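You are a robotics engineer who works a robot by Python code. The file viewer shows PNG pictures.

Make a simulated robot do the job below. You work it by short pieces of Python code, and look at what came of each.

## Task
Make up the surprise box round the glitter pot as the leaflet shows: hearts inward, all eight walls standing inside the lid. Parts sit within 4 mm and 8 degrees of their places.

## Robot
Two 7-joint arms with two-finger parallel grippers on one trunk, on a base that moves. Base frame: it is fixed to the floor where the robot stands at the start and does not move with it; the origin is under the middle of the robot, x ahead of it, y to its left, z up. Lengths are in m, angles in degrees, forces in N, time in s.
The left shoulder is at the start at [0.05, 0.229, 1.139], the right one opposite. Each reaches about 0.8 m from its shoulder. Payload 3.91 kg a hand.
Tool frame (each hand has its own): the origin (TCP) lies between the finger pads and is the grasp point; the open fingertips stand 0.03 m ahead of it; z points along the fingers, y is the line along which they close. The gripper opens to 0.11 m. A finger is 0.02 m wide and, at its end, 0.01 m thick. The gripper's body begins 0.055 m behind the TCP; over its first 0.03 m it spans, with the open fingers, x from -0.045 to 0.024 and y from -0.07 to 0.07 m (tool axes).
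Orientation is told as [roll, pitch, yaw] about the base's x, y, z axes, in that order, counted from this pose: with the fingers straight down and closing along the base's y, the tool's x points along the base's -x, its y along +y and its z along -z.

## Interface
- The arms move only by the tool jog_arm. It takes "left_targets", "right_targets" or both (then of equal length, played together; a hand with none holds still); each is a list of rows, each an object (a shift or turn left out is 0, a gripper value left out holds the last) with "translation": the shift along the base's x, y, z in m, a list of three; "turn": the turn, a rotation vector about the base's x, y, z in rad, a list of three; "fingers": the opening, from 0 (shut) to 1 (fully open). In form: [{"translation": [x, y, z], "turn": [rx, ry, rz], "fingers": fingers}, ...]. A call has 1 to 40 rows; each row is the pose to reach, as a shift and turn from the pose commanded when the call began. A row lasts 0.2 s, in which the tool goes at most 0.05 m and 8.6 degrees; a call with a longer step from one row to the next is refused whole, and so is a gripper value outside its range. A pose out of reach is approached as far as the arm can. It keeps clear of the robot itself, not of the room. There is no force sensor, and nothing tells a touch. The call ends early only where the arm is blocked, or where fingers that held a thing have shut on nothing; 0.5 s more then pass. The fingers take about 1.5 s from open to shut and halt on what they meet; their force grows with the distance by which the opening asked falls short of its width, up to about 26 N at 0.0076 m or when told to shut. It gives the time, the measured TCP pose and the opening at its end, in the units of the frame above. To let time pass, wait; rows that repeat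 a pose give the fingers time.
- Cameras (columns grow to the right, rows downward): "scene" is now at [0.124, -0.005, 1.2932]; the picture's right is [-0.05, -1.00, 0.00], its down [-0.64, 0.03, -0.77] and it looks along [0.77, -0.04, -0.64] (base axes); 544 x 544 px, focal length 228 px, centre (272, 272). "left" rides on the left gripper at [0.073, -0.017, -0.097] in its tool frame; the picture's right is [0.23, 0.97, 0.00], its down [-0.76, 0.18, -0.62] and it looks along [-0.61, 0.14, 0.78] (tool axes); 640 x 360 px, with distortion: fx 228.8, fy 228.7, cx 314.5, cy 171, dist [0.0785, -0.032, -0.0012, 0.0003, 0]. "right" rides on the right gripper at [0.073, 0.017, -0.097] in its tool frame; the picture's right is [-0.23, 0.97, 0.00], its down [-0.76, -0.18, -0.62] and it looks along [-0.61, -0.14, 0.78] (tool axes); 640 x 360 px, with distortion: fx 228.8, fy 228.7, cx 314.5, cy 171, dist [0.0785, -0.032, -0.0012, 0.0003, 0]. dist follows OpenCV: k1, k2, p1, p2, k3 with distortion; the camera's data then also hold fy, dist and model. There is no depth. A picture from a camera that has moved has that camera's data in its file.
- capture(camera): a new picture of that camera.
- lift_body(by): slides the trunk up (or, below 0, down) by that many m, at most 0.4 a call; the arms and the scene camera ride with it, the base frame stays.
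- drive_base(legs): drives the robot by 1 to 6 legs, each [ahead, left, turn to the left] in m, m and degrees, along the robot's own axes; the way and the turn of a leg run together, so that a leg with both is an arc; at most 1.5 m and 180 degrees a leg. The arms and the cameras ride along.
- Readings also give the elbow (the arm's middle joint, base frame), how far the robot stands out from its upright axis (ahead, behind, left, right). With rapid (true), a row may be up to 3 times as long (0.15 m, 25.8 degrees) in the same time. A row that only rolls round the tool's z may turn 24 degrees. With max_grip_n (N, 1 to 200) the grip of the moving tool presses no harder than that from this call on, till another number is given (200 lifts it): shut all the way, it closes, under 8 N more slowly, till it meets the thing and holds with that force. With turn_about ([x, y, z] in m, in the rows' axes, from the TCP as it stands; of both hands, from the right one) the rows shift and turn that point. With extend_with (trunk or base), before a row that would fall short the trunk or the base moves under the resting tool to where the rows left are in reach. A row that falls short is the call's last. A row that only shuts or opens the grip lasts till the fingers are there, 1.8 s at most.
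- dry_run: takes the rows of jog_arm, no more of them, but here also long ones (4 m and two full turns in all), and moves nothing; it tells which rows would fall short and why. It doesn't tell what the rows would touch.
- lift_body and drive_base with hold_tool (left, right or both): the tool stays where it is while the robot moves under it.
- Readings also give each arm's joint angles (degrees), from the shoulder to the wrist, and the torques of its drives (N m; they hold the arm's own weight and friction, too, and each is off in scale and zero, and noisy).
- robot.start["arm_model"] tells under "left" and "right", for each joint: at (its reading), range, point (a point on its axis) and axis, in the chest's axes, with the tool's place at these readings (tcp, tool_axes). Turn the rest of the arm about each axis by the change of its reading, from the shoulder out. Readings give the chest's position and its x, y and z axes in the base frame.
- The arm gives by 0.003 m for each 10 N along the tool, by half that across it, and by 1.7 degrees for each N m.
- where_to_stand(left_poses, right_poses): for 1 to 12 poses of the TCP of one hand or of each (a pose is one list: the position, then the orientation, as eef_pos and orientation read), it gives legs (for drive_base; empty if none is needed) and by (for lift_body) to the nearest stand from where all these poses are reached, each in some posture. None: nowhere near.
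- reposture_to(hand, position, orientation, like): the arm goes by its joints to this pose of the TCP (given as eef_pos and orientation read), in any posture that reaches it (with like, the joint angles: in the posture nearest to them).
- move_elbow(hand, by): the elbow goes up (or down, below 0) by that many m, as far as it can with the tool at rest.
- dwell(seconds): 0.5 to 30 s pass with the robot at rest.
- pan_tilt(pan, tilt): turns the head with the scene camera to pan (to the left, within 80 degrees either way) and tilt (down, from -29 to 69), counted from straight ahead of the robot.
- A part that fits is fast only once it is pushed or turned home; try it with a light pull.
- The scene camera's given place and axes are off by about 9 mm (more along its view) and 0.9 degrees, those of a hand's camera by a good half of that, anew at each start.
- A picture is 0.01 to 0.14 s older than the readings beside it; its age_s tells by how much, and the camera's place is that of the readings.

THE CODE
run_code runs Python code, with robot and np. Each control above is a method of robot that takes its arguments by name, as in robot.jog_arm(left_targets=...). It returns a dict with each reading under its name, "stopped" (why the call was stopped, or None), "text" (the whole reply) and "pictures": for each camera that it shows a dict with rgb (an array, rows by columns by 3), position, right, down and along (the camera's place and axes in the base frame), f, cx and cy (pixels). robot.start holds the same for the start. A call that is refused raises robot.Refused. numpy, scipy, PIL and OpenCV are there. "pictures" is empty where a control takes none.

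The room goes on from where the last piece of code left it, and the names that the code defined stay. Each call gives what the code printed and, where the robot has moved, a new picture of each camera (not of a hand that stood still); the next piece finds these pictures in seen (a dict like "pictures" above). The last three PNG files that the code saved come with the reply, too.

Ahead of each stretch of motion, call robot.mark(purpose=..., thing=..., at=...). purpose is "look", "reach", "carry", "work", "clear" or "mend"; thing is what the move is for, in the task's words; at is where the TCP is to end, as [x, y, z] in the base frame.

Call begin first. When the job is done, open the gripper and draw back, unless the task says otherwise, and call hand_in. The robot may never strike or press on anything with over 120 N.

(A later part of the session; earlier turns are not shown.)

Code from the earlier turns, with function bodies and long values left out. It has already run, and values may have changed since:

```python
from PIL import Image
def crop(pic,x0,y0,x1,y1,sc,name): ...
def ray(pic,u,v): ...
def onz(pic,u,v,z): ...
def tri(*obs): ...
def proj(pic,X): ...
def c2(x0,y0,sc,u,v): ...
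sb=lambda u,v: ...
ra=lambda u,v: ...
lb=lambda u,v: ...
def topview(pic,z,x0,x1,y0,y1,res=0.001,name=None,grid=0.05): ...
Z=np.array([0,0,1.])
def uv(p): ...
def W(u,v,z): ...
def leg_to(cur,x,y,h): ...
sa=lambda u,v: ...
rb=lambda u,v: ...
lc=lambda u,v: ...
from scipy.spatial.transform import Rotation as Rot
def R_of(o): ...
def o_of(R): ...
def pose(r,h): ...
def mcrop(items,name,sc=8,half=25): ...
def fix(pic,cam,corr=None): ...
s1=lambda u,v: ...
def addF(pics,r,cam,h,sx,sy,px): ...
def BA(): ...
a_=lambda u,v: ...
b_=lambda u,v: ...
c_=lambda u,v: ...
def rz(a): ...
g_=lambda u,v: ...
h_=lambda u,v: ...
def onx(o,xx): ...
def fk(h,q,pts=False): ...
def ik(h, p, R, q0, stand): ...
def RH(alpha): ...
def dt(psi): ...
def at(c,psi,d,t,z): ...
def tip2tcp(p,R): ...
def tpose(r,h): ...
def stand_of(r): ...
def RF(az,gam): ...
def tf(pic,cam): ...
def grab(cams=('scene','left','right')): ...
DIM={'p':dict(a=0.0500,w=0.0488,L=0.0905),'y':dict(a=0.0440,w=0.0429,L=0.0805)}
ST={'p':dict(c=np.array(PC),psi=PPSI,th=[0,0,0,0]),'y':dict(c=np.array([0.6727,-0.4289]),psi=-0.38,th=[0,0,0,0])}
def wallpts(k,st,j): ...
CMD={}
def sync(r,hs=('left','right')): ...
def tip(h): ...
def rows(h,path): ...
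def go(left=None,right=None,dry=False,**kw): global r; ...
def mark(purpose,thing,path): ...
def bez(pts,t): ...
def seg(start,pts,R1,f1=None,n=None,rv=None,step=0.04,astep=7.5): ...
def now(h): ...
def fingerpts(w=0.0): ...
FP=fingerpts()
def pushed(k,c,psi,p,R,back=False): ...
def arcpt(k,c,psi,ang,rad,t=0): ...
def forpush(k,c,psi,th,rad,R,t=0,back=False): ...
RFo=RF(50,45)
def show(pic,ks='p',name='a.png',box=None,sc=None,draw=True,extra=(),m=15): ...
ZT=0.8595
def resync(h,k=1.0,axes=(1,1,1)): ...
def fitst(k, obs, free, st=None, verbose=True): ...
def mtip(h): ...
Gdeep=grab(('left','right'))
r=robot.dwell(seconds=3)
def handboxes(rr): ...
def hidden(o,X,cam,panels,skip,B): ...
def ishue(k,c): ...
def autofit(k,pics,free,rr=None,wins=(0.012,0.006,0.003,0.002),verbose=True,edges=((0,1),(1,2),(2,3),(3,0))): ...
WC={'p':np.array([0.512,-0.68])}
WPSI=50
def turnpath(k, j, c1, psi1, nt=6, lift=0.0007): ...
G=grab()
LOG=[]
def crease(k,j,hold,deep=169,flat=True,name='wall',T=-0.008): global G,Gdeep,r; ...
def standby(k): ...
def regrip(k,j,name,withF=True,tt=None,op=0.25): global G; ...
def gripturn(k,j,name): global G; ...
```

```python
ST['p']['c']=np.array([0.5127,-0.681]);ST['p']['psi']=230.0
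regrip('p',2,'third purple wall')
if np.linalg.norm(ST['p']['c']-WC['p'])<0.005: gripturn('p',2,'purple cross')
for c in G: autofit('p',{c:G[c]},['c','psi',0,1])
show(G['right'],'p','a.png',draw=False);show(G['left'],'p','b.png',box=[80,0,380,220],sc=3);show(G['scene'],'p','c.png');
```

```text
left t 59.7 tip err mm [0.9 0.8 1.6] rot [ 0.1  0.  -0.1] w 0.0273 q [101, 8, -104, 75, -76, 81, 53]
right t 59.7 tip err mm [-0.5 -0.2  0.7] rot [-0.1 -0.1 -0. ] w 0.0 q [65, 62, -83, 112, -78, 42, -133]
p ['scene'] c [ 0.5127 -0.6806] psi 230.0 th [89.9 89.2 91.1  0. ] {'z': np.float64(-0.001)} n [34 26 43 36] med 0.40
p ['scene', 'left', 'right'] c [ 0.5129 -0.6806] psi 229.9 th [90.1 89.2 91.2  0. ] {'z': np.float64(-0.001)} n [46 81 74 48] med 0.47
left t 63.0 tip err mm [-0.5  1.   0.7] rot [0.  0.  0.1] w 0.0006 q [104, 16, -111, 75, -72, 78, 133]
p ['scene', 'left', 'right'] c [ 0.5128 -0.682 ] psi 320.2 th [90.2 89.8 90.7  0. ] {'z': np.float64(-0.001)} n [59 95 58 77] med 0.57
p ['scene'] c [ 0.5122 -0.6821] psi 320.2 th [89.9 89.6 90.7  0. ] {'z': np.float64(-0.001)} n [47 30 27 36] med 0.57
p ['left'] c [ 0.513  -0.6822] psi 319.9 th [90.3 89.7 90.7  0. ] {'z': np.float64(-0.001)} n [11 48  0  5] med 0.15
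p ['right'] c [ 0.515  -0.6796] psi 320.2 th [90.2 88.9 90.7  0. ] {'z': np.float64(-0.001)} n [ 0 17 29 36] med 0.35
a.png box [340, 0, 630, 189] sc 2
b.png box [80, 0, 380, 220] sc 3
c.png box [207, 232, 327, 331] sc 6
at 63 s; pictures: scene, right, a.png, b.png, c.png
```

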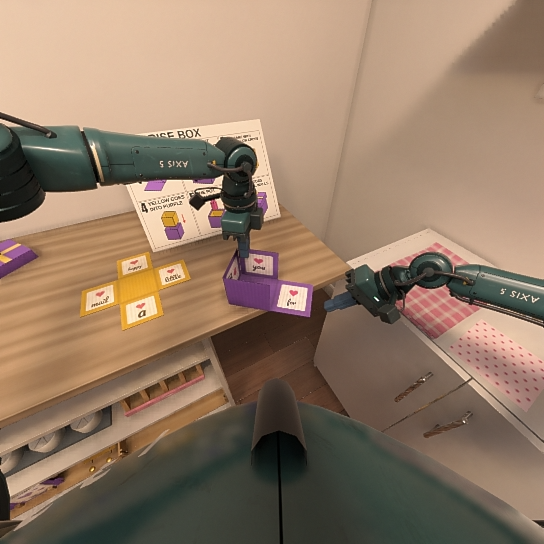

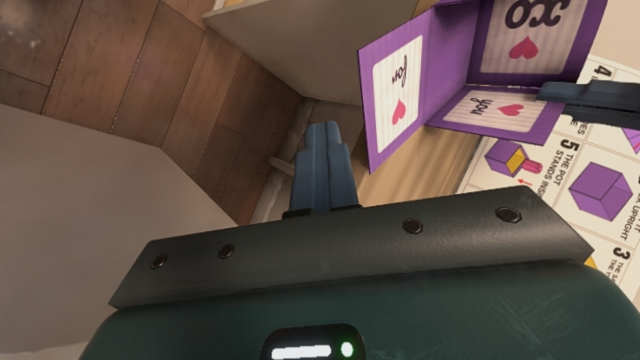

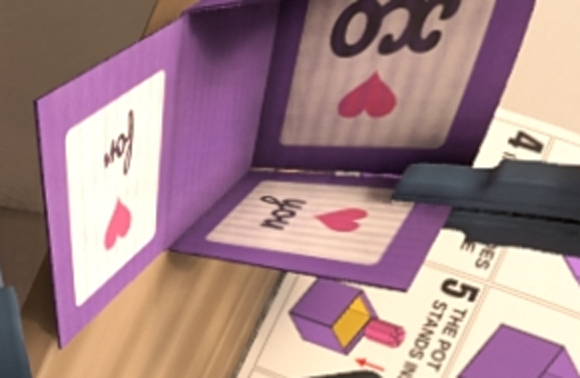

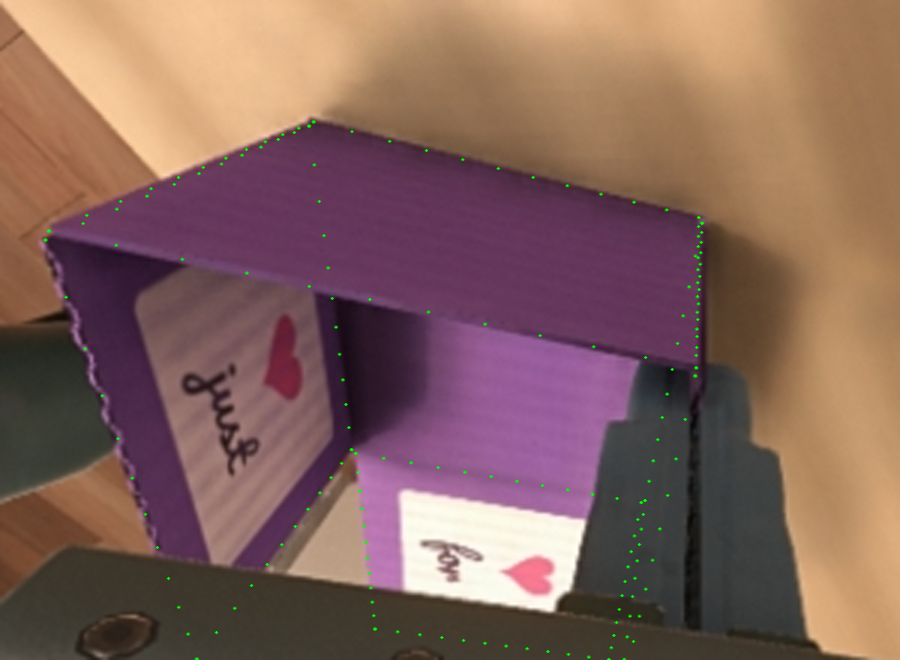

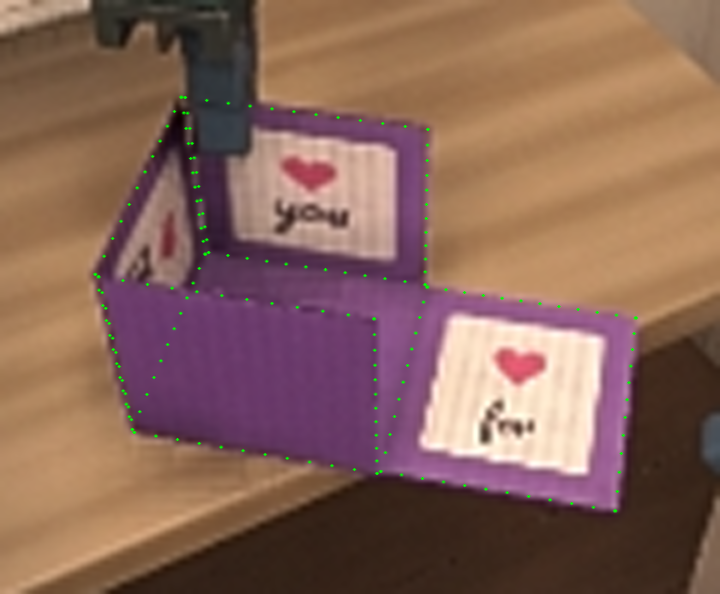

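```python
def raise_to(k,j,th1,name,T=-0.008):
    global G
    c=ST[k]['c'];ps=ST[k]['psi']-90*j;Lw=DIM[k]['L'];e=DIM[k]['a']+Lw;R=RFo
    resync('right',0.6)
    pr=[(at(c,ps,e+d,T,z),R,0) for d,z in [(0.012,-0.022),(-0.008,-0.024)]]
    pr+=[(forpush(k,c,ps,th,q*Lw,R,T),R,0) for th,q in [(22,0.84),(42,0.76),(64,0.70),(84,0.66),(th1,0.66)]]
    mark('work',name,pr);go(None,pr);print(pushed(k,c,ps,*mtip('right')),r['right_joint torques'],r['left_joint torques'])
    ST[k]['th'][j]=th1;G=grab()
    autofit(k,{'scene':G['scene']},['c','psi',0,1,2,3]);autofit(k,{'left':G['left']},['c','psi',0,1])
print(r['left_joint torques'])
raise_to('p',3,94,'last purple wall')
show(G['right'],'p','a.png',draw=False);show(G['left'],'p','b.png',box=[80,0,380,220],sc=3);show(G['scene'],'p','c.png');
```

```text
[15.78, -0.34, 4.77, -1.58, 0.03, 0.02, -0.01]
right t 64.9 tip err mm [ 0.6  0.7 -0.8] rot [-0.1 -0.   0.1] w 0.0 q [76, 42, -84, 108, -89, 46, -108]
94.82425156386446 [8.6, -0.18, 5.38, 0.67, 0.17, -1.27, -0.01] [15.97, -0.03, 4.6, -1.32, 0.0, -0.13, 0.05]
p ['scene'] c [ 0.5126 -0.6817] psi 319.8 th [89.8 90.1 89.6 93.7] {'z': np.float64(-0.001)} n [46 30 22 36] med 0.40
p ['left'] c [ 0.5118 -0.6819] psi 319.9 th [90.1 89.7 90.7 94. ] {'z': np.float64(-0.001)} n [ 8 48  0  2] med 0.17
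a.png box [238, 0, 470, 225] sc 3
b.png box [80, 0, 380, 220] sc 3
c.png box [207, 232, 292, 325] sc 8
at 65 s; pictures: scene, right, a.png, b.png, c.png
```

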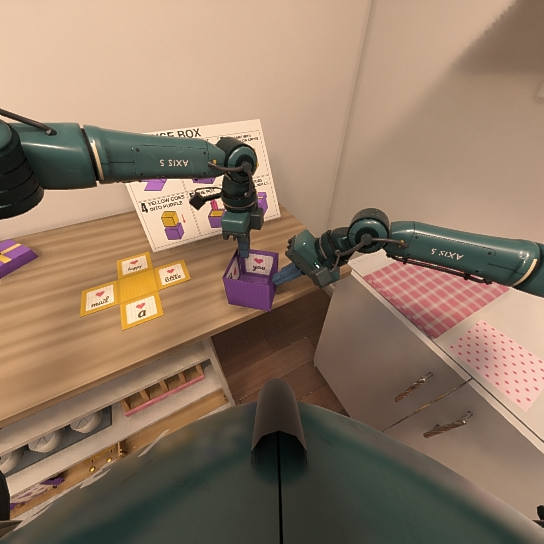

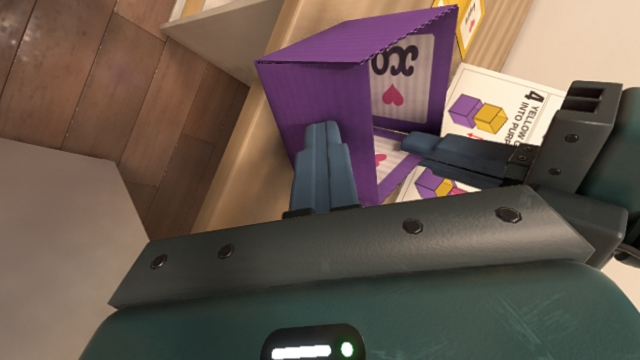

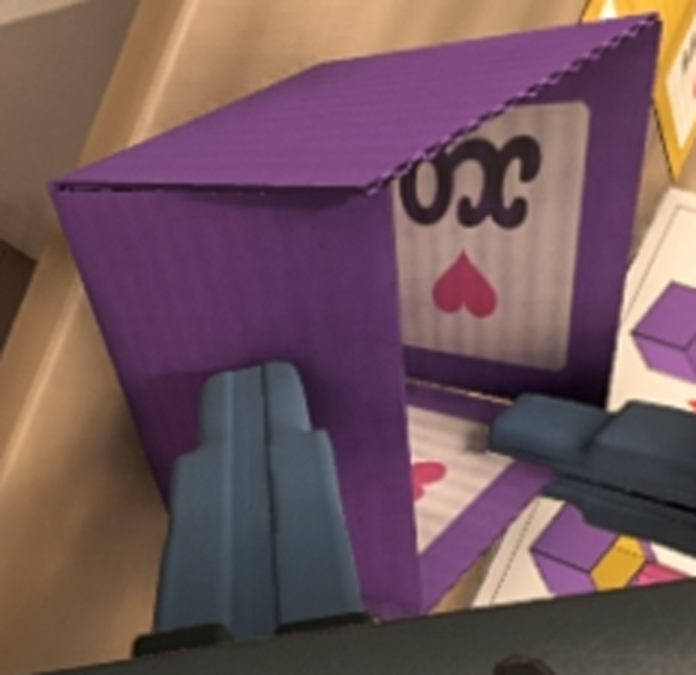

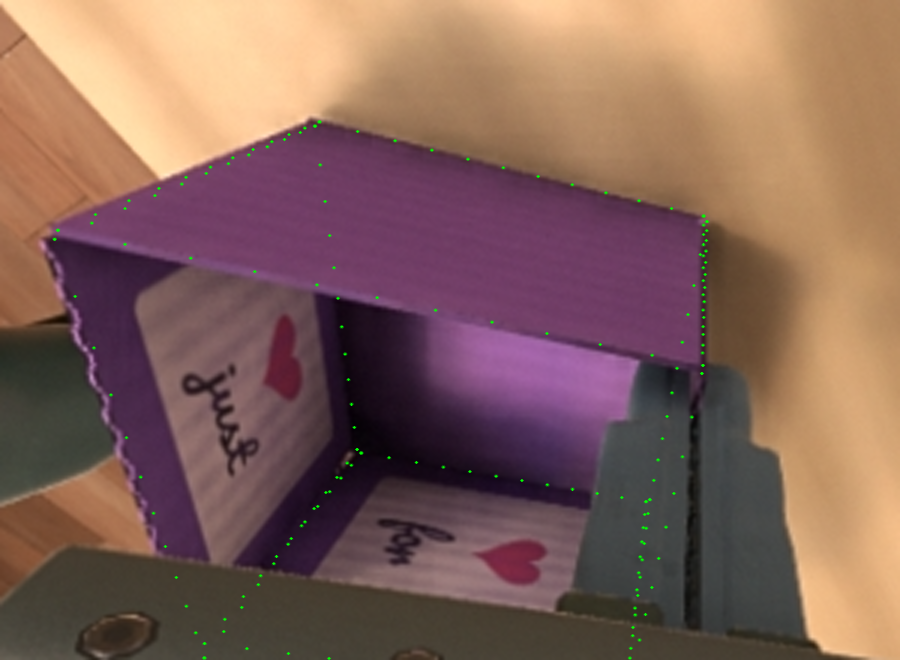

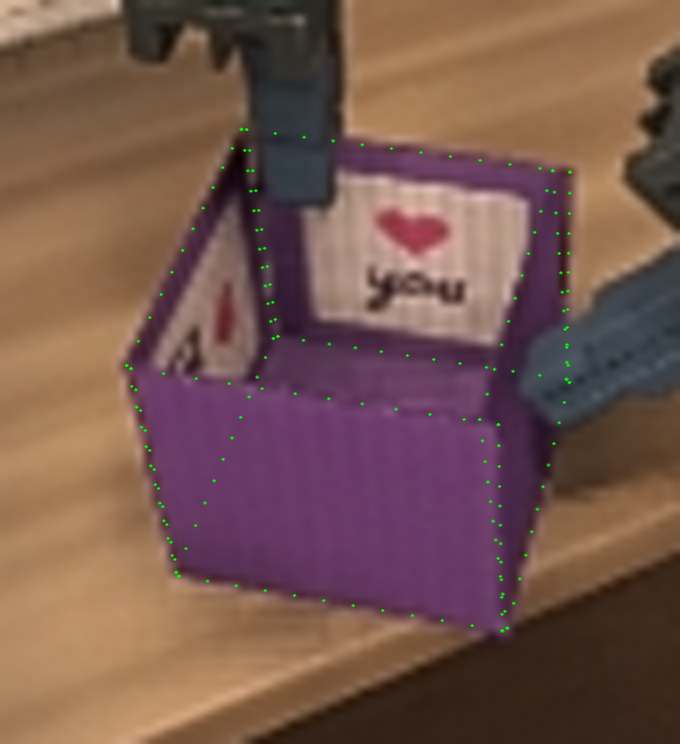

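```python
def crease(k,j,hold,deep=169,flat=True,name='wall',T=-0.008,first=88):
    global r,G,Gdeep
    c=ST[k]['c'];ps=ST[k]['psi']-90*j;Lw=DIM[k]['L'];e=DIM[k]['a']+Lw;rad=0.66*Lw;R=RFo
    resync('right',0.6);pr=[]
    if flat:
        pr=[(at(c,ps,e+d,T,z),R,0) for d,z in [(0.012,-0.022),(-0.008,-0.024)]]
        pr+=[(forpush(k,c,ps,th,q*Lw,R,T),R,0) for th,q in [(22,0.84),(42,0.76),(64,0.70)]]
    pr+=[(forpush(k,c,ps,th,rad,R,T),R,0) for th in (88,114,138,156,165) if first<=th<deep-2]+[(forpush(k,c,ps,deep,rad,R,T),R,0)]
    mark('work',name,pr)
    if not go(None,pr): return
    a=pushed(k,c,ps,*mtip('right'))
    pb=[pr[-1]]*int(round(hold/0.2))+[(forpush(k,c,ps,th,rad+0.002,R,T),R,0) for th in (145,122,100,82) if th<deep-5]+[(at(c,ps,DIM[k]['a']+0.05,T,0.72*Lw),R,0)]
    tq=r['right_joint torques'];Gdeep=grab(('right',))
    mark('work',name,pb);go(None,pb)
    ST[k]['th'][j]=90;G=grab()
    s1=autofit(k,{'scene':G['scene']},['c','psi']+list(range(j+1)))
    ST[k]['th'][j]=s1['th'][j]
    ST[k]=autofit(k,G,['c','psi']+list(range(j+1)))
    LOG.append((k,j,round(a,1),hold,round(ST[k]['th'][j],1),tq));print(LOG[-1])
ST['p']['th'][2]=90
crease('p',3,2.0,flat=False,first=100,name='last purple wall')
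show(G['right'],'p','a.png');show(G['scene'],'p','c.png');
```

```text
right t 66.2 tip err mm [-0.1 -0.8  4.4] rot [-0.1 -0.2  0. ] w 0.0 q [73, 31, -87, 100, -96, 42, -104]
right t 69.8 tip err mm [-0.4 -1.5  0.3] rot [-0.1 -0.2  0.1] w 0.0 q [75, 51, -82, 112, -84, 47, -114]
p ['scene'] c [ 0.5125 -0.6814] psi 319.9 th [89.9 90.1 89.1 90.9] {'z': np.float64(-0.001)} n [43 31 20 38] med 0.38
p ['scene', 'left', 'right'] c [ 0.5117 -0.6814] psi 319.4 th [89.6 89.9 89.6 91.5] {'z': np.float64(-0.001)} n [85 91 39 82] med 0.51
('p', 3, np.float64(164.1), 2.0, np.float64(91.5), [7.26, -1.4, 3.33, 0.46, 0.02, -0.59, -0.04])
a.png box [285, 0, 494, 184] sc 3
c.png box [207, 232, 293, 325] sc 8
at 70 s; pictures: scene, right, a.png, c.png
```

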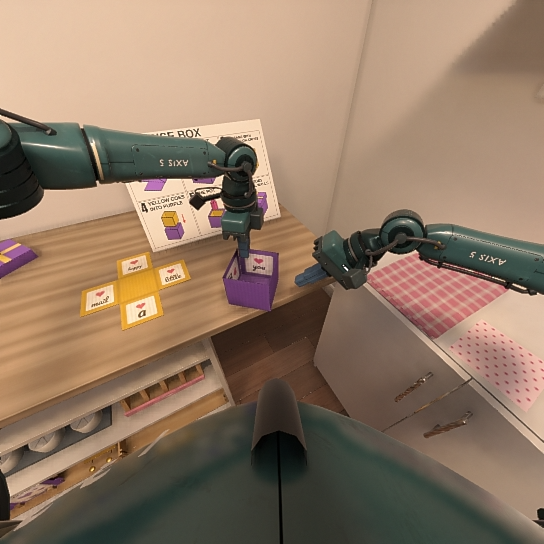

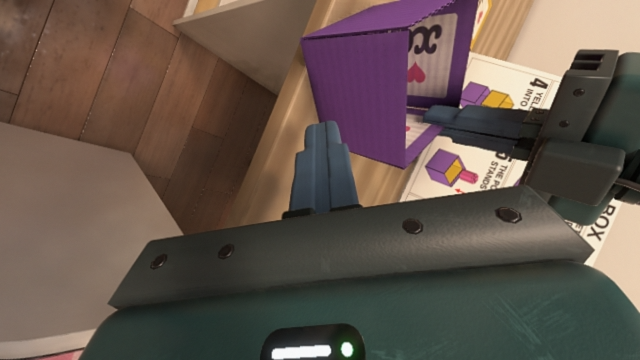

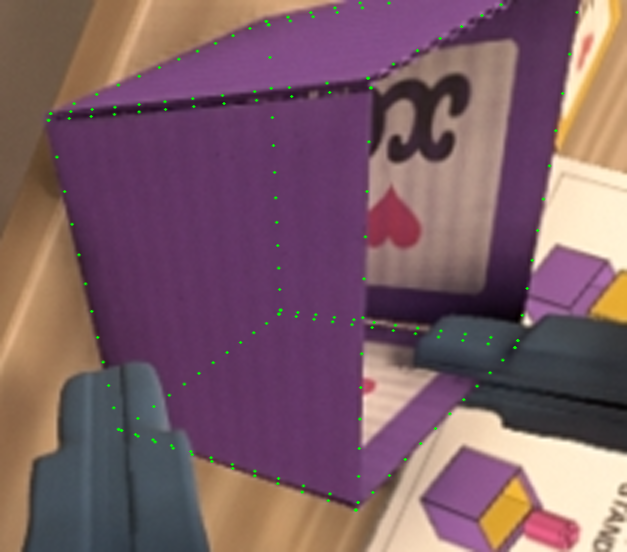

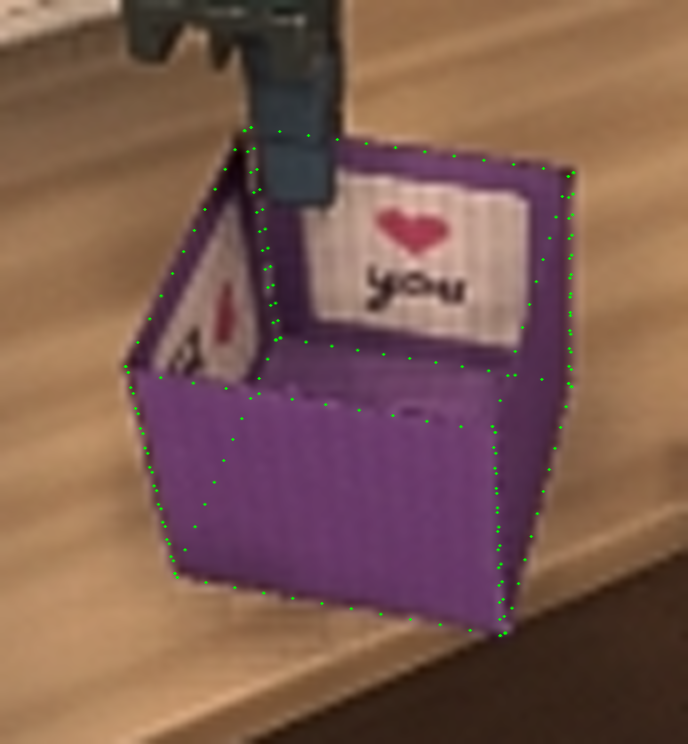

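```python
def wallpts(k,st,j):
    D=DIM[k];th=np.radians(st['th'][j]);ps=st['psi']-90*j;z0=st.get('z',0.0005)
    dd=D['a']+D['L']*np.cos(th);zz=D['L']*np.sin(th);a=np.radians(ps)
    Dv=np.array([-np.cos(a),-np.sin(a),0]);Tv=np.array([np.sin(a),-np.cos(a),0])
    P=np.array([[D['a'],-D['w'],0],[dd,-D['w'],zz],[dd,D['w'],zz],[D['a'],D['w'],0]])@np.array([Dv,Tv,Z])
    if 'tilt' in st:
        D0,T0=dt(st['psi']);P=P@Rot.from_rotvec(np.radians(st['tilt'][0]*D0+st['tilt'][1]*T0)).as_matrix().T
    return P+[st['c'][0],st['c'][1],ZT+z0]
DEST=np.array([0.537,-0.268]);sh=np.r_[DEST-np.array([0.5123,-0.6814]),0]
p0=tip('left');pdown=p0+sh-0.0005*Z
pl=seg(now('left'),[p0+0.05*Z,p0+sh*0.3+0.045*Z,p0+sh+0.05*Z,p0+sh+0.02*Z],None,n=14)
YC=np.array([0.543,-0.66])
pr=[now('right')]*2+seg(now('right'),[at(YC,0,0.16,0.04,0.06),at(YC,0,0.16,0.02,0.0)],RF(40,45),n=5)
go(pl,pr,dry=True)
mark('carry','purple box',[(pdown,CMD['left'][1],0)]);go(pl,pr)
ST['p'].update(c=DEST.copy(),z=0.016,tilt=np.zeros(2))
G=grab();ST['p']=autofit('p',G,['c','psi','z','tilt',2])
show(G['left'],'p','b.png',box=[80,0,380,220],sc=3);show(G['scene'],'p','c.png');show(G['right'],'p','a.png');
```

```text
every row is in reach
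left t 73.1 tip err mm [ 0.8 -0.4  0.9] rot [-0.1 -0.1 -0.1] w 0.0006 q [123, 89, -118, 112, -88, 95, 101]
right t 73.1 tip err mm [ 0.7 -1.6  0.3] rot [-0.  -0.1  0.1] w 0.0 q [64, 50, -89, 131, -129, 43, -71]
p ['scene', 'left', 'right'] c [ 0.538  -0.2688] psi 320.1 th [89.6 89.9 78.4 91.5] {'z': np.float64(0.0089), 'tilt': array([ 0.4381, 11.8733])} n [28 58 33 55] med 0.61
b.png box [80, 0, 380, 220] sc 3
c.png box [0, 287, 106, 406] sc 6
a.png box [0, 0, 640, 360] sc 2
at 73 s; pictures: scene, right, left, b.png, c.png, a.png
```

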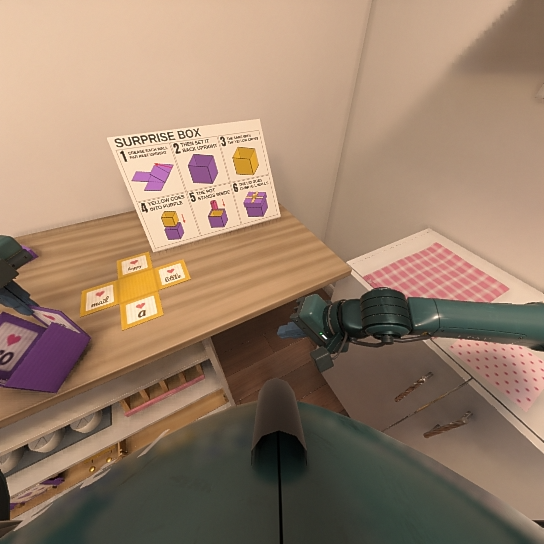

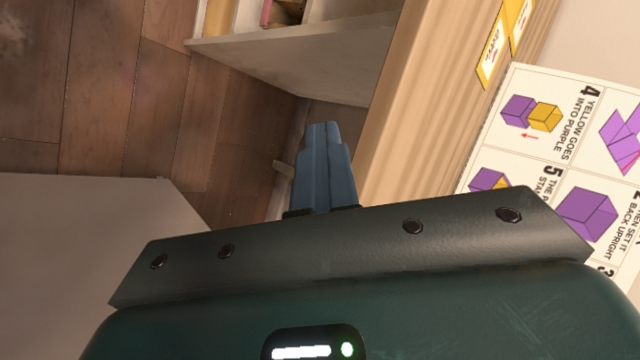

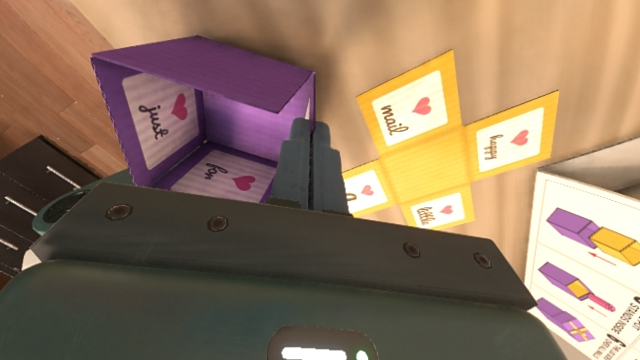

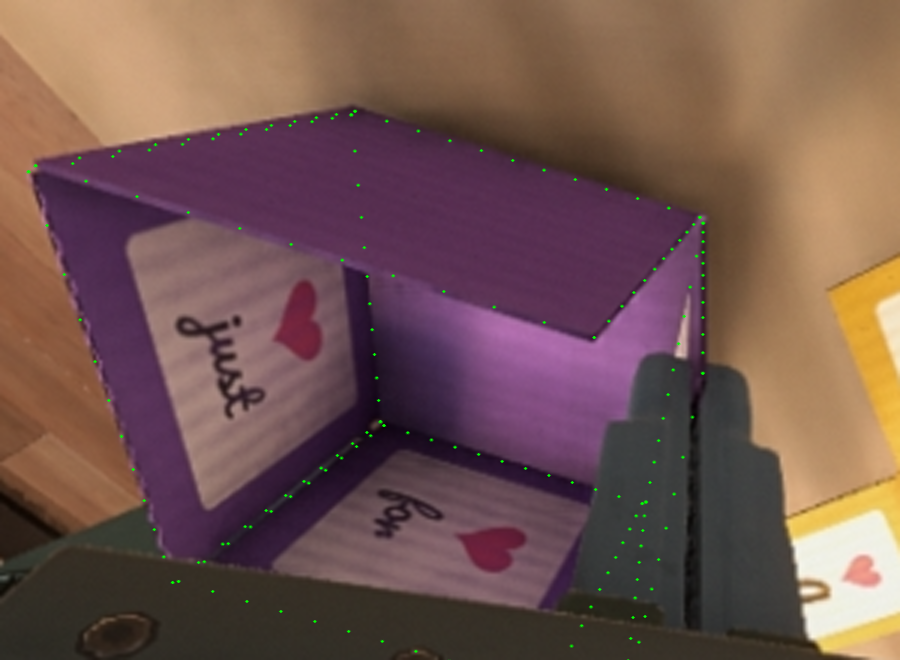

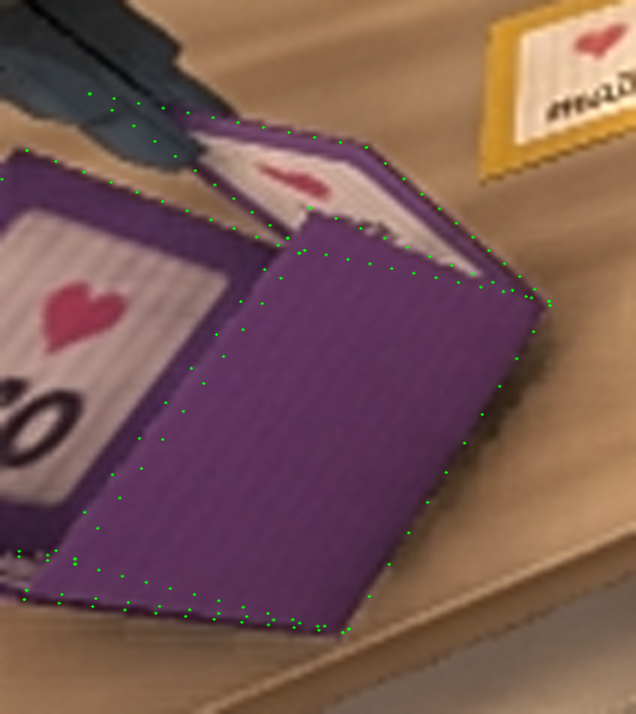

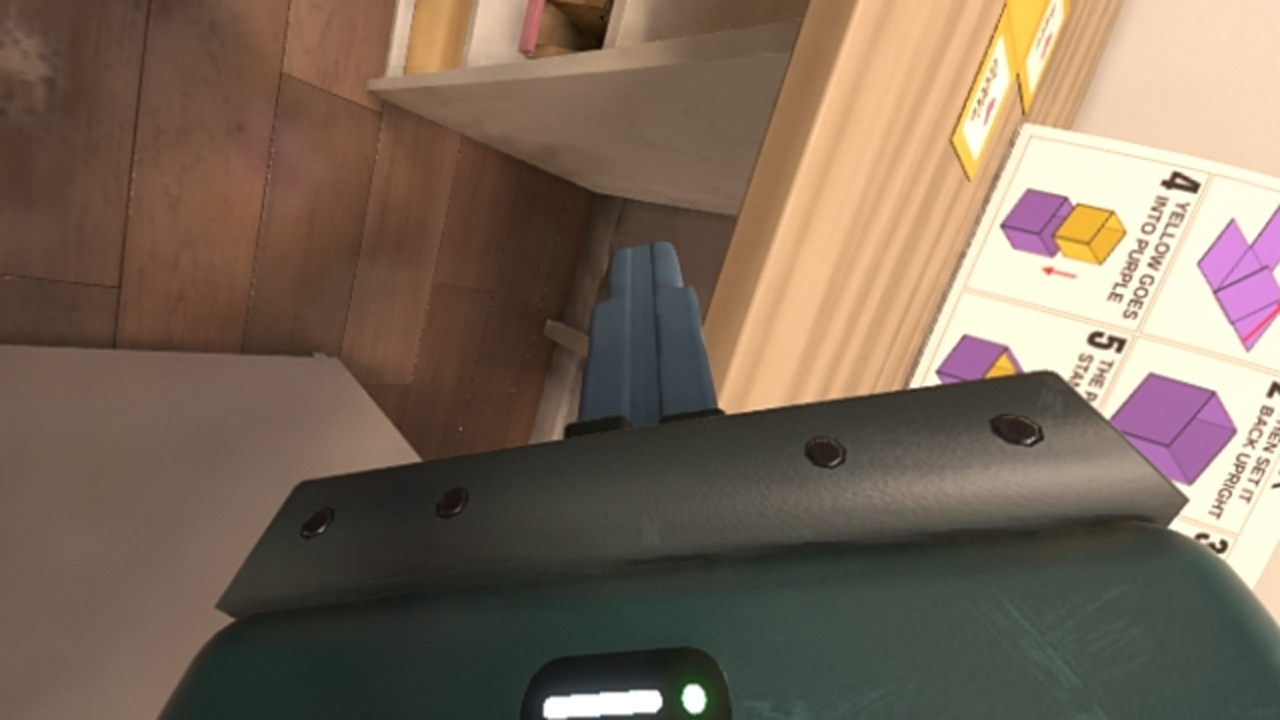

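```python
Rl=CMD['left'][1]
pl=seg(now('left'),pdown,None,n=2)
mark('carry','purple box',pl);go(pl)
pl=[(pdown,Rl,0.2),(pdown+0.035*Z,Rl,0.2)]
mark('clear','purple box',pl);go(pl)
ST['p'].pop('tilt');ST['p']['z']=-0.001;ST['p']['th'][2]=90
G=grab();autofit('p',{'scene':G['scene']},['c','psi',0,1,2,3]);ST['p']=autofit('p',G,['c','psi',0,1,2,3])
show(G['left'],'p','b.png',box=[100,0,360,200],sc=3);
ST['y']=autofit('y',G,['c','psi'])
```

```text
left t 73.8 tip err mm [ 0.4 -0.6  1. ] rot [ 0.   0.  -0.1] w 0.0006 q [120, 90, -119, 112, -89, 92, 101]
left t 75.1 tip err mm [1.7 0.4 0.4] rot [ 0.   0.  -0.1] w 0.0222 q [123, 89, -114, 111, -86, 97, 101]
p ['scene'] c [ 0.5369 -0.2667] psi 320.4 th [89.8 89.4 89.7 89.8] {'z': np.float64(-0.001)} n [21 12 33 48] med 0.34
p ['scene', 'left', 'right'] c [ 0.5371 -0.2677] psi 319.8 th [90.3 89.4 92.5 91.6] {'z': np.float64(-0.001)} n [35 51 43 60] med 0.66
b.png box [100, 0, 360, 200] sc 3
y ['scene', 'left', 'right'] c [ 0.672  -0.4287] psi -0.6 th [0 0 0 0] {'z': np.float64(-0.001)} n [37 71 74 58] med 0.53
at 75 s; pictures: scene, left, b.png
```

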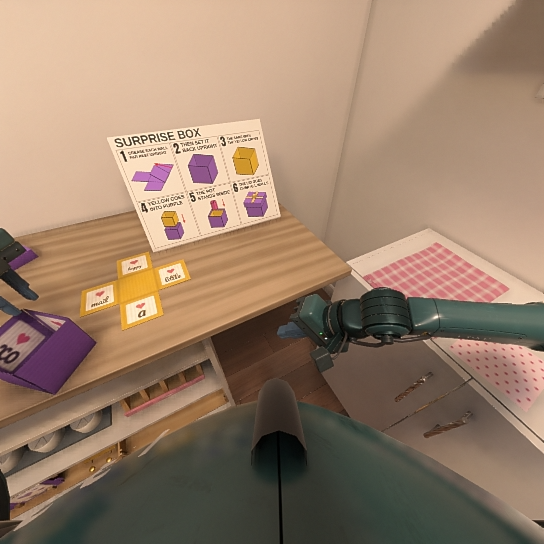

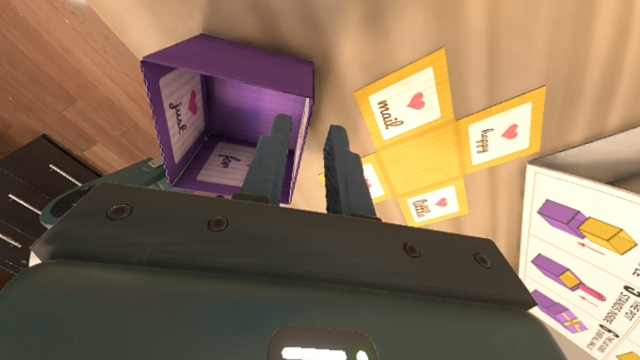

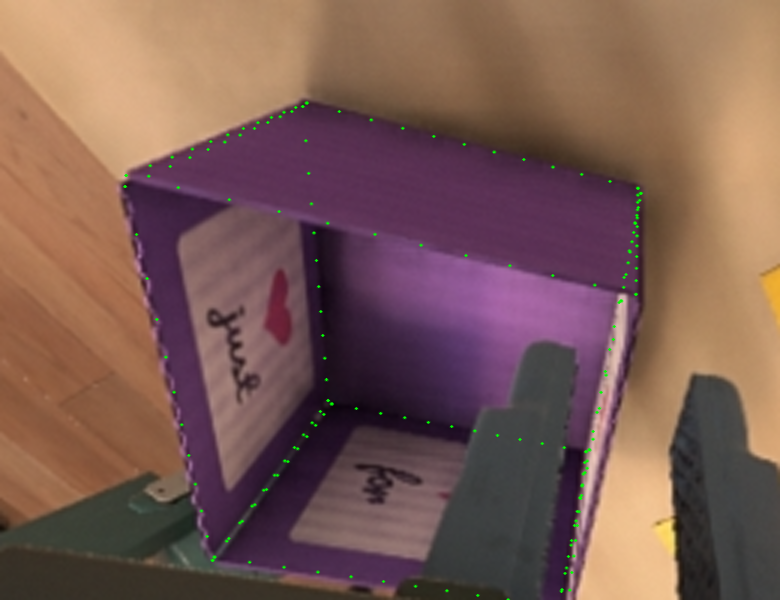

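```python
ST['p']['th']=[90.2,89.5,90,91.3]
c,ps=ST['y']['c'].copy(),ST['y']['psi']
pin=at(c,ps,-0.010,-0.099,0)
pl=seg(now('left'),[pin+0.125*Z,pin+0.1*Z,pin+0.012*Z],RH(150),0.13,astep=8.2);pl+=seg(pl[-1],pin-0.001*Z,None,n=2)
mark('reach','yellow cross',pl);go(pl);print(r['left_joint torques'])
sh=np.r_[YC-c,0];pend=tip('left')+sh
pl=seg(now('left'),tip('left')+sh*0.25,None,n=3)
mark('carry','yellow cross',[(pend,RH(150),0)]);go(pl);print(r['left_joint torques'])
ST['y']['c']=c+0.25*sh[:2]
G=grab();ST['y']=autofit('y',G,['c','psi']);print(ST['y']['c']-c-0.25*sh[:2]);show(G['left'],'y','a.png');
```

```text
left t 78.0 tip err mm [2.1 0.9 1.5] rot [ 0.1  0.2 -0. ] w 0.0137 q [106, 67, -122, 89, -83, 73, 17]
[9.24, -3.08, 4.04, -0.47, 0.0, -0.43, -0.06]
left t 79.1 tip err mm [0.8 0.2 3.1] rot [ 0.1 -0.   0.1] w 0.0133 q [105, 63, -121, 96, -85, 72, 29]
[9.43, -3.94, 4.11, 0.47, 0.36, -0.41, 0.07]
y ['scene', 'left', 'right'] c [ 0.6678 -0.4707] psi 13.6 th [0 0 0 0] {'z': np.float64(-0.001)} n [59 34  4 16] med 0.85
[0.0281 0.0158]
a.png box [203, 0, 640, 238] sc 2
at 79 s; pictures: scene, left, a.png
```

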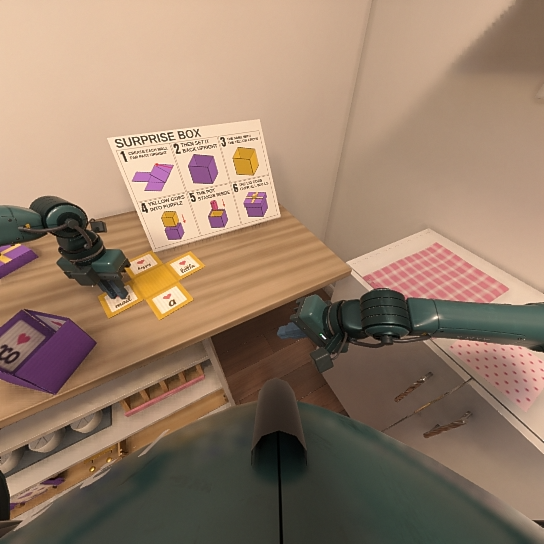

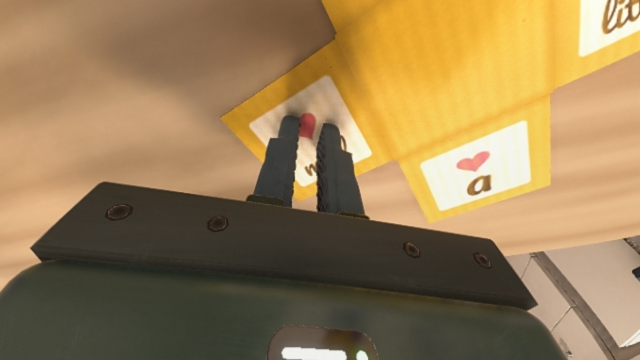

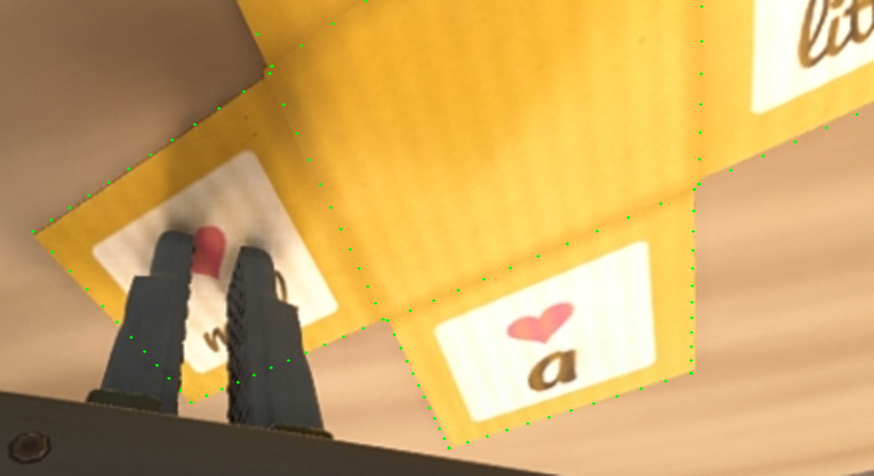

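```python
ST['y']=autofit('y',G,['c','psi'])
print(wallpts('y',ST['y'],2))
Gs=G['scene']
a=show(Gs,'y',None,box=[90,200,230,330],sc=5,draw=False)
for nm,px in dict(bl=(152.0,250.5),br=(281.5,222.5)).items(): print(nm,onz(Gs,*px,0.858))
print(proj(Gs,[[0.7845,-0.4819,0.858],[0.7754,-0.9073,0.858],[0.9294,-0.4871,1.1232]]))
Image.fromarray(a).save('a.png')
D,T=dt(ST['y']['psi']);q=mtip('left')[0]-at(ST['y']['c'],0,0,0,0);print(q@D,q@T)
```

```text
y ['scene', 'left', 'right'] c [ 0.6687 -0.4694] psi 14.5 th [0 0 0 0] {'z': np.float64(-0.001)} n [64 49 29 43] med 0.63
[[ 0.7221 -0.4999  0.8585]
 [ 0.7995 -0.4799  0.8585]
 [ 0.7781 -0.3968  0.8585]
 [ 0.7006 -0.4168  0.8585]]
bl [ 0.7965 -0.4814  0.858 ]
br [ 0.7405 -0.8914  0.858 ]
[[152.7968 252.7989]
 [280.4579 216.3588]
 [105.9456 137.9218]]
-0.003955763106010027 -0.08366235275138882
at 79 s; pictures: a.png
```

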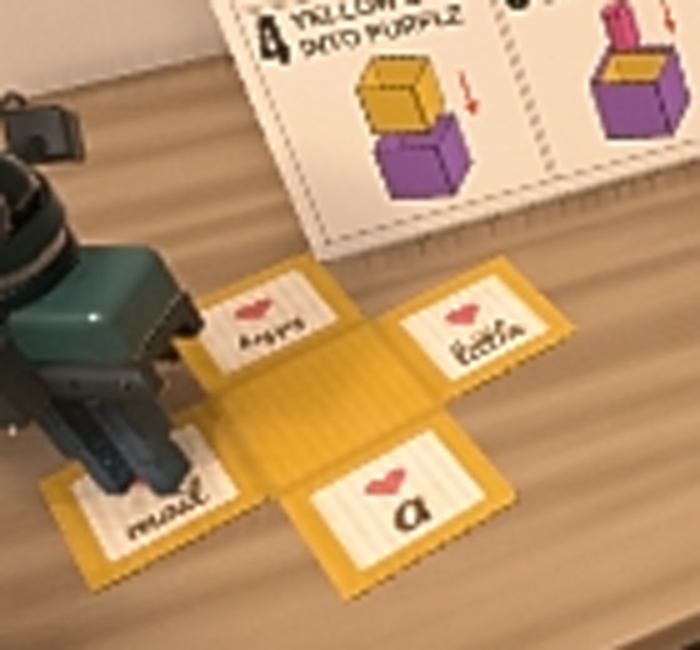

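```python
p0=tip('left');Rl=CMD['left'][1];c=ST['y']['c'].copy()
off=[(-0.018,-0.002),(-0.04,-0.008),(-0.06,-0.025),(-0.075,-0.05),(-0.087,-0.08)]
pl=[(p0+[a,b,0.0003],Rl,0.13) for a,b in off]
mark('mend','yellow cross',pl);go(pl);print(r['left_joint torques'])
ST['y']['c']=c+off[-1]
G=grab();ST['y']=autofit('y',G,['c','psi'],verbose=False);ST['y']=autofit('y',G,['c','psi'])
def rel(k,h,j=0):
    D,T=dt(ST[k]['psi']-90*j);q=mtip(h)[0]-at(ST[k]['c'],0,0,0,0);return np.array([q@D,q@T,q[2]])
print(rel('y','left'));show(G['left'],'y','a.png');
```

```text
left t 80.6 tip err mm [0.3 0.9 3.4] rot [ 0.   0.1 -0. ] w 0.0134 q [107, 55, -122, 112, -87, 70, 52]
[10.29, -1.78, 3.99, -0.18, 0.08, -0.11, -0.02]
y ['scene', 'left', 'right'] c [ 0.5449 -0.5604] psi 19.5 th [0 0 0 0] {'z': np.float64(-0.001)} n [ 1 14 43 15] med 0.53
[-0.0494 -0.0819  0.0027]
a.png box [251, 0, 640, 256] sc 2
at 81 s; pictures: scene, left, a.png
```

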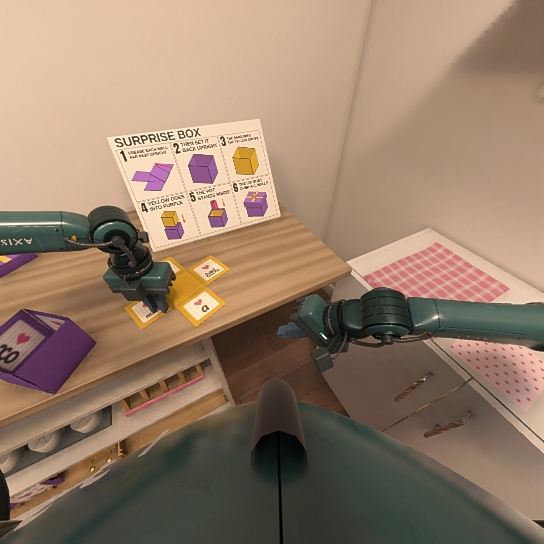

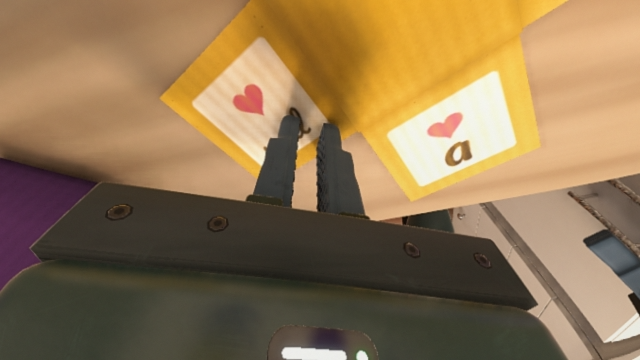

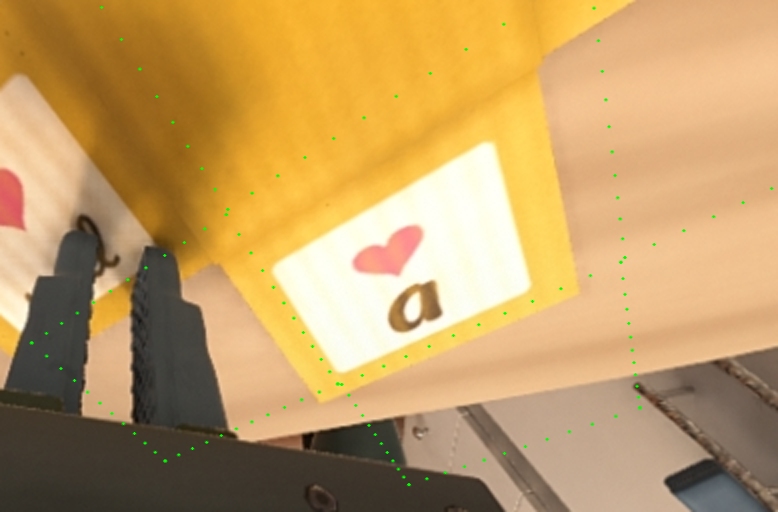

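```python
ST['y']=fitst('y',[(G['left'],(412,201),0,1),(G['left'],(540.5,147),0,2),(G['left'],(159,99),1,1)],['c','psi'])
ST['y']=autofit('y',G,['c','psi'],wins=(0.004,0.002))
print(rel('y','left'),mtip('left')[0]);show(G['left'],'y','a.png');
autofit('p',G,['c','psi']);
```

```text
c [ 0.6105 -0.5254] psi 19.6 th [0 0 0 0] z -0.001 res [-1.   1.1  0.6 -0.5  0.2 -0.1]
y ['scene', 'left', 'right'] c [ 0.612  -0.5243] psi 19.9 th [0 0 0 0] {'z': np.float64(-0.001)} n [70 48 37 60] med 0.78
[ 0.0254 -0.0705  0.0027] [ 0.5641 -0.4667  0.8622]
a.png box [134, 0, 622, 215] sc 2
p ['scene', 'left', 'right'] c [ 0.5376 -0.2675] psi 317.3 th [90.2 89.5 90.  91.3] {'z': np.float64(-0.001)} n [18 15 37 48] med 0.95
at 81 s; pictures: a.png
```

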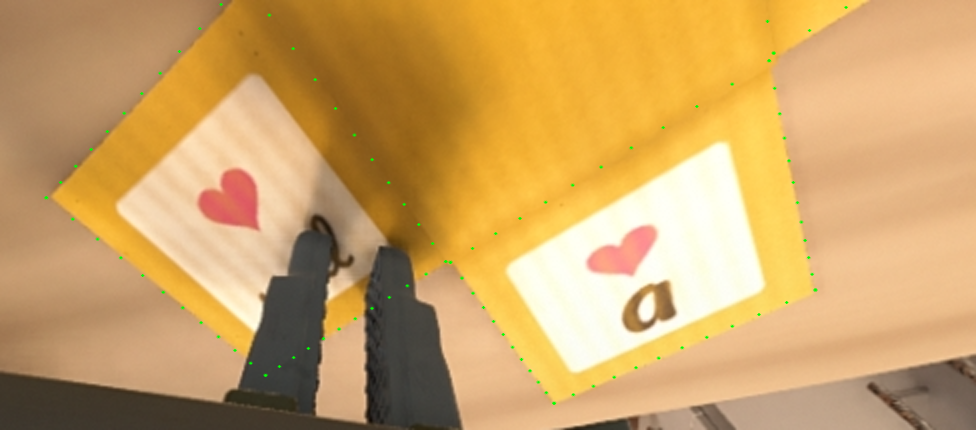

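```python
c,ps=ST['y']['c'].copy(),ST['y']['psi']
pin=at(c,ps,-0.027,-0.104,0);p0=tip('left')
pl=seg(now('left'),p0+0.010*Z+(pin-p0)*0.15,RH(156),n=1);pl+=seg(pl[-1],pin+0.009*Z,RH(171),n=2);pl+=seg(pl[-1],pin-0.0017*Z,None,n=1)
pl+=seg(pl[-1],pl[-1][0]+[-0.085,-0.058,0],None,n=6)
mark('carry','yellow cross',pl);go(pl);print(r['left_joint torques'])
def flatfit(k,pic,c0,psi0,rng=0.045):
    # coarse search on the colour mask of the scene picture
    m=ishue(k,pic['rgb'].astype(float)).astype(float);best=None;D=DIM[k];e=D['a']+D['L']
    pts=np.array([at((0,0),90*j,a,b,0)-[0,0,ZT] for j in range(4) for a,b in [(e-.004,y) for y in np.linspace(-.04,.04,6)]+[(x,s_*(D['w']-.004)) for x in np.linspace(.05,e-.01,5) for s_ in (-1,1)]])
    for dp in np.arange(-16,24,2):
        Q=pts@rz(psi0+dp).T
        for a in np.arange(-rng,rng,0.003):
            for b in np.arange(-rng,rng,0.003):
                px=np.clip(proj(pic,Q+[c0[0]+a,c0[1]+b,0.859]).round().astype(int),0,543);sc_=m[px[:,1],px[:,0]].sum()
                if best is None or sc_>best[0]: best=(sc_,np.array([c0[0]+a,c0[1]+b]),psi0+dp)
    return best
G=grab();b=flatfit('y',G['scene'],c+[-0.06,-0.04],ps);print(b);ST['y'].update(c=b[1],psi=b[2])
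ST['y']=autofit('y',G,['c','psi'],wins=(0.005,0.003,0.002));print(rel('y','left'),mtip('left')[0]);show(G['left'],'y','a.png');
```

```text
left t 82.9 tip err mm [0.6 0.3 3.1] rot [0. 0. 0.] w 0.0133 q [107, 54, -122, 120, -90, 70, 83]
[8.19, -3.08, 2.53, 1.3, 0.39, -0.42, 0.12]
(np.float64(48.0), array([ 0.549 , -0.5673]), np.float64(21.94770112640099))
y ['scene', 'left', 'right'] c [ 0.5509 -0.5679] psi 21.0 th [0 0 0 0] {'z': np.float64(-0.001)} n [68 45 41 61] med 0.66
[-0.0021 -0.0987  0.0014] [ 0.5175 -0.475   0.8609]
a.png box [223, 0, 640, 248] sc 2
at 83 s; pictures: scene, left, a.png
```

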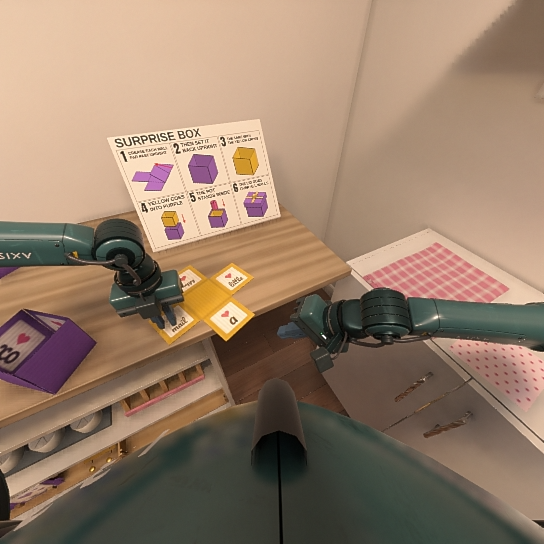

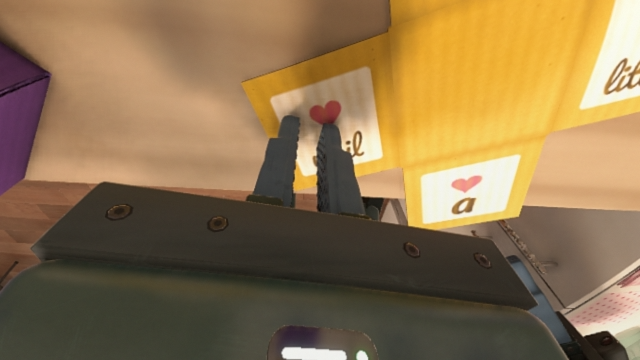

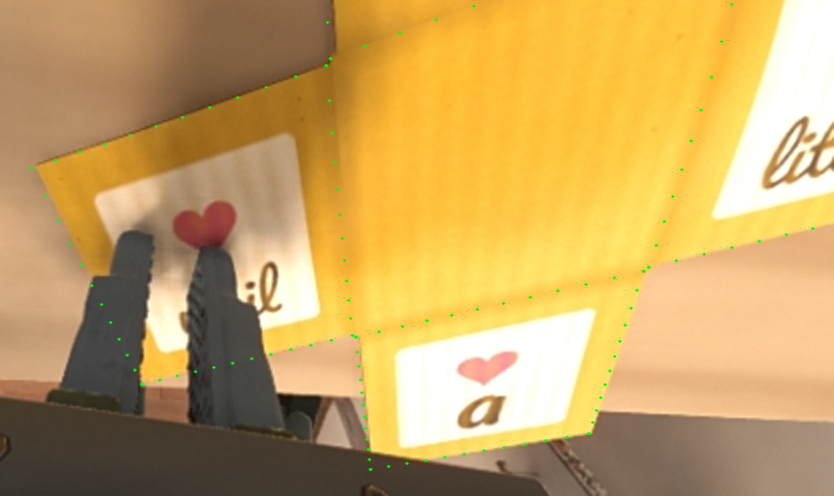

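```python
c1=ST['y']['c']+[-0.0145,-0.005];ps=ST['y']['psi']
pl=seg(now('left'),tip('left')+[-0.020,-0.007,0],None,n=2)
pr=seg(now('right'),at(c1,ps,0.160,0.015,-0.004),RFo,n=2)
mark('carry','yellow cross',pl);go(pl,pr)
ST['y']['c']=c1;G=grab();ST['y']=autofit('y',G,['c','psi']);print(rel('y','left'))
c=ST['y']['c'];ps=ST['y']['psi']
print((at(c,ps,0.116,0.004,-0.024)+FP@RFo.T)[:,0].max())
test=[(at(c,ps,0.116,0.004,-0.024),RFo,0)]+[(forpush('y',c,ps,th,0.053,RFo,0.004),RFo,0) for th in (45,90,130,169)]
t=robot.dry_run(right_targets=rows('right',test))['text'];print(t)
if 'short' not in t and c[0]<0.541:
    crease('y',0,2.0,name='first yellow wall',T=0.004)
    show(G['right'],'y','a.png');show(G['scene'],'y','c.png');
```

```text
left t 83.7 tip err mm [ 1.9 -0.3  4.3] rot [-0.  -0.1  0. ] w 0.0134 q [106, 53, -121, 123, -92, 70, 87]
right t 83.7 tip err mm [ 1.  -1.3  0.7] rot [-0.1 -0.2 -0. ] w 0.0 q [67, 43, -92, 125, -120, 41, -82]
y ['scene', 'left', 'right'] c [ 0.5346 -0.5742] psi 21.1 th [0 0 0 0] {'z': np.float64(-0.001)} n [77 59 41 45] med 0.58
[ 0.0004 -0.0983  0.0026]
0.43922467836462215
every row is in reach
right t 86.2 tip err mm [-1.5 -1.1  2.4] rot [-0.1 -0.2  0.1] w 0.0 q [73, 15, -88, 94, -107, 43, -90]
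right t 89.7 tip err mm [-1.4 -0.9 -0.2] rot [-0.1 -0.2  0. ] w 0.0 q [74, 32, -86, 118, -112, 48, -80]
y ['scene'] c [ 0.5382 -0.5722] psi 23.4 th [90.9  0.   0.   0. ] {'z': np.float64(-0.001)} n [48 21 15 17] med 0.30
y ['scene', 'left', 'right'] c [ 0.5378 -0.5724] psi 23.7 th [91.3  0.   0.   0. ] {'z': np.float64(-0.001)} n [100  56  15  23] med 0.49
('y', 0, np.float64(165.8), 2.0, np.float64(91.3), [8.53, -2.43, 4.34, 0.05, -0.11, -1.03, 0.01])
a.png box [293, 0, 430, 242] sc 3
c.png box [136, 249, 270, 364] sc 5
at 90 s; pictures: scene, right, left, a.png, c.png
```

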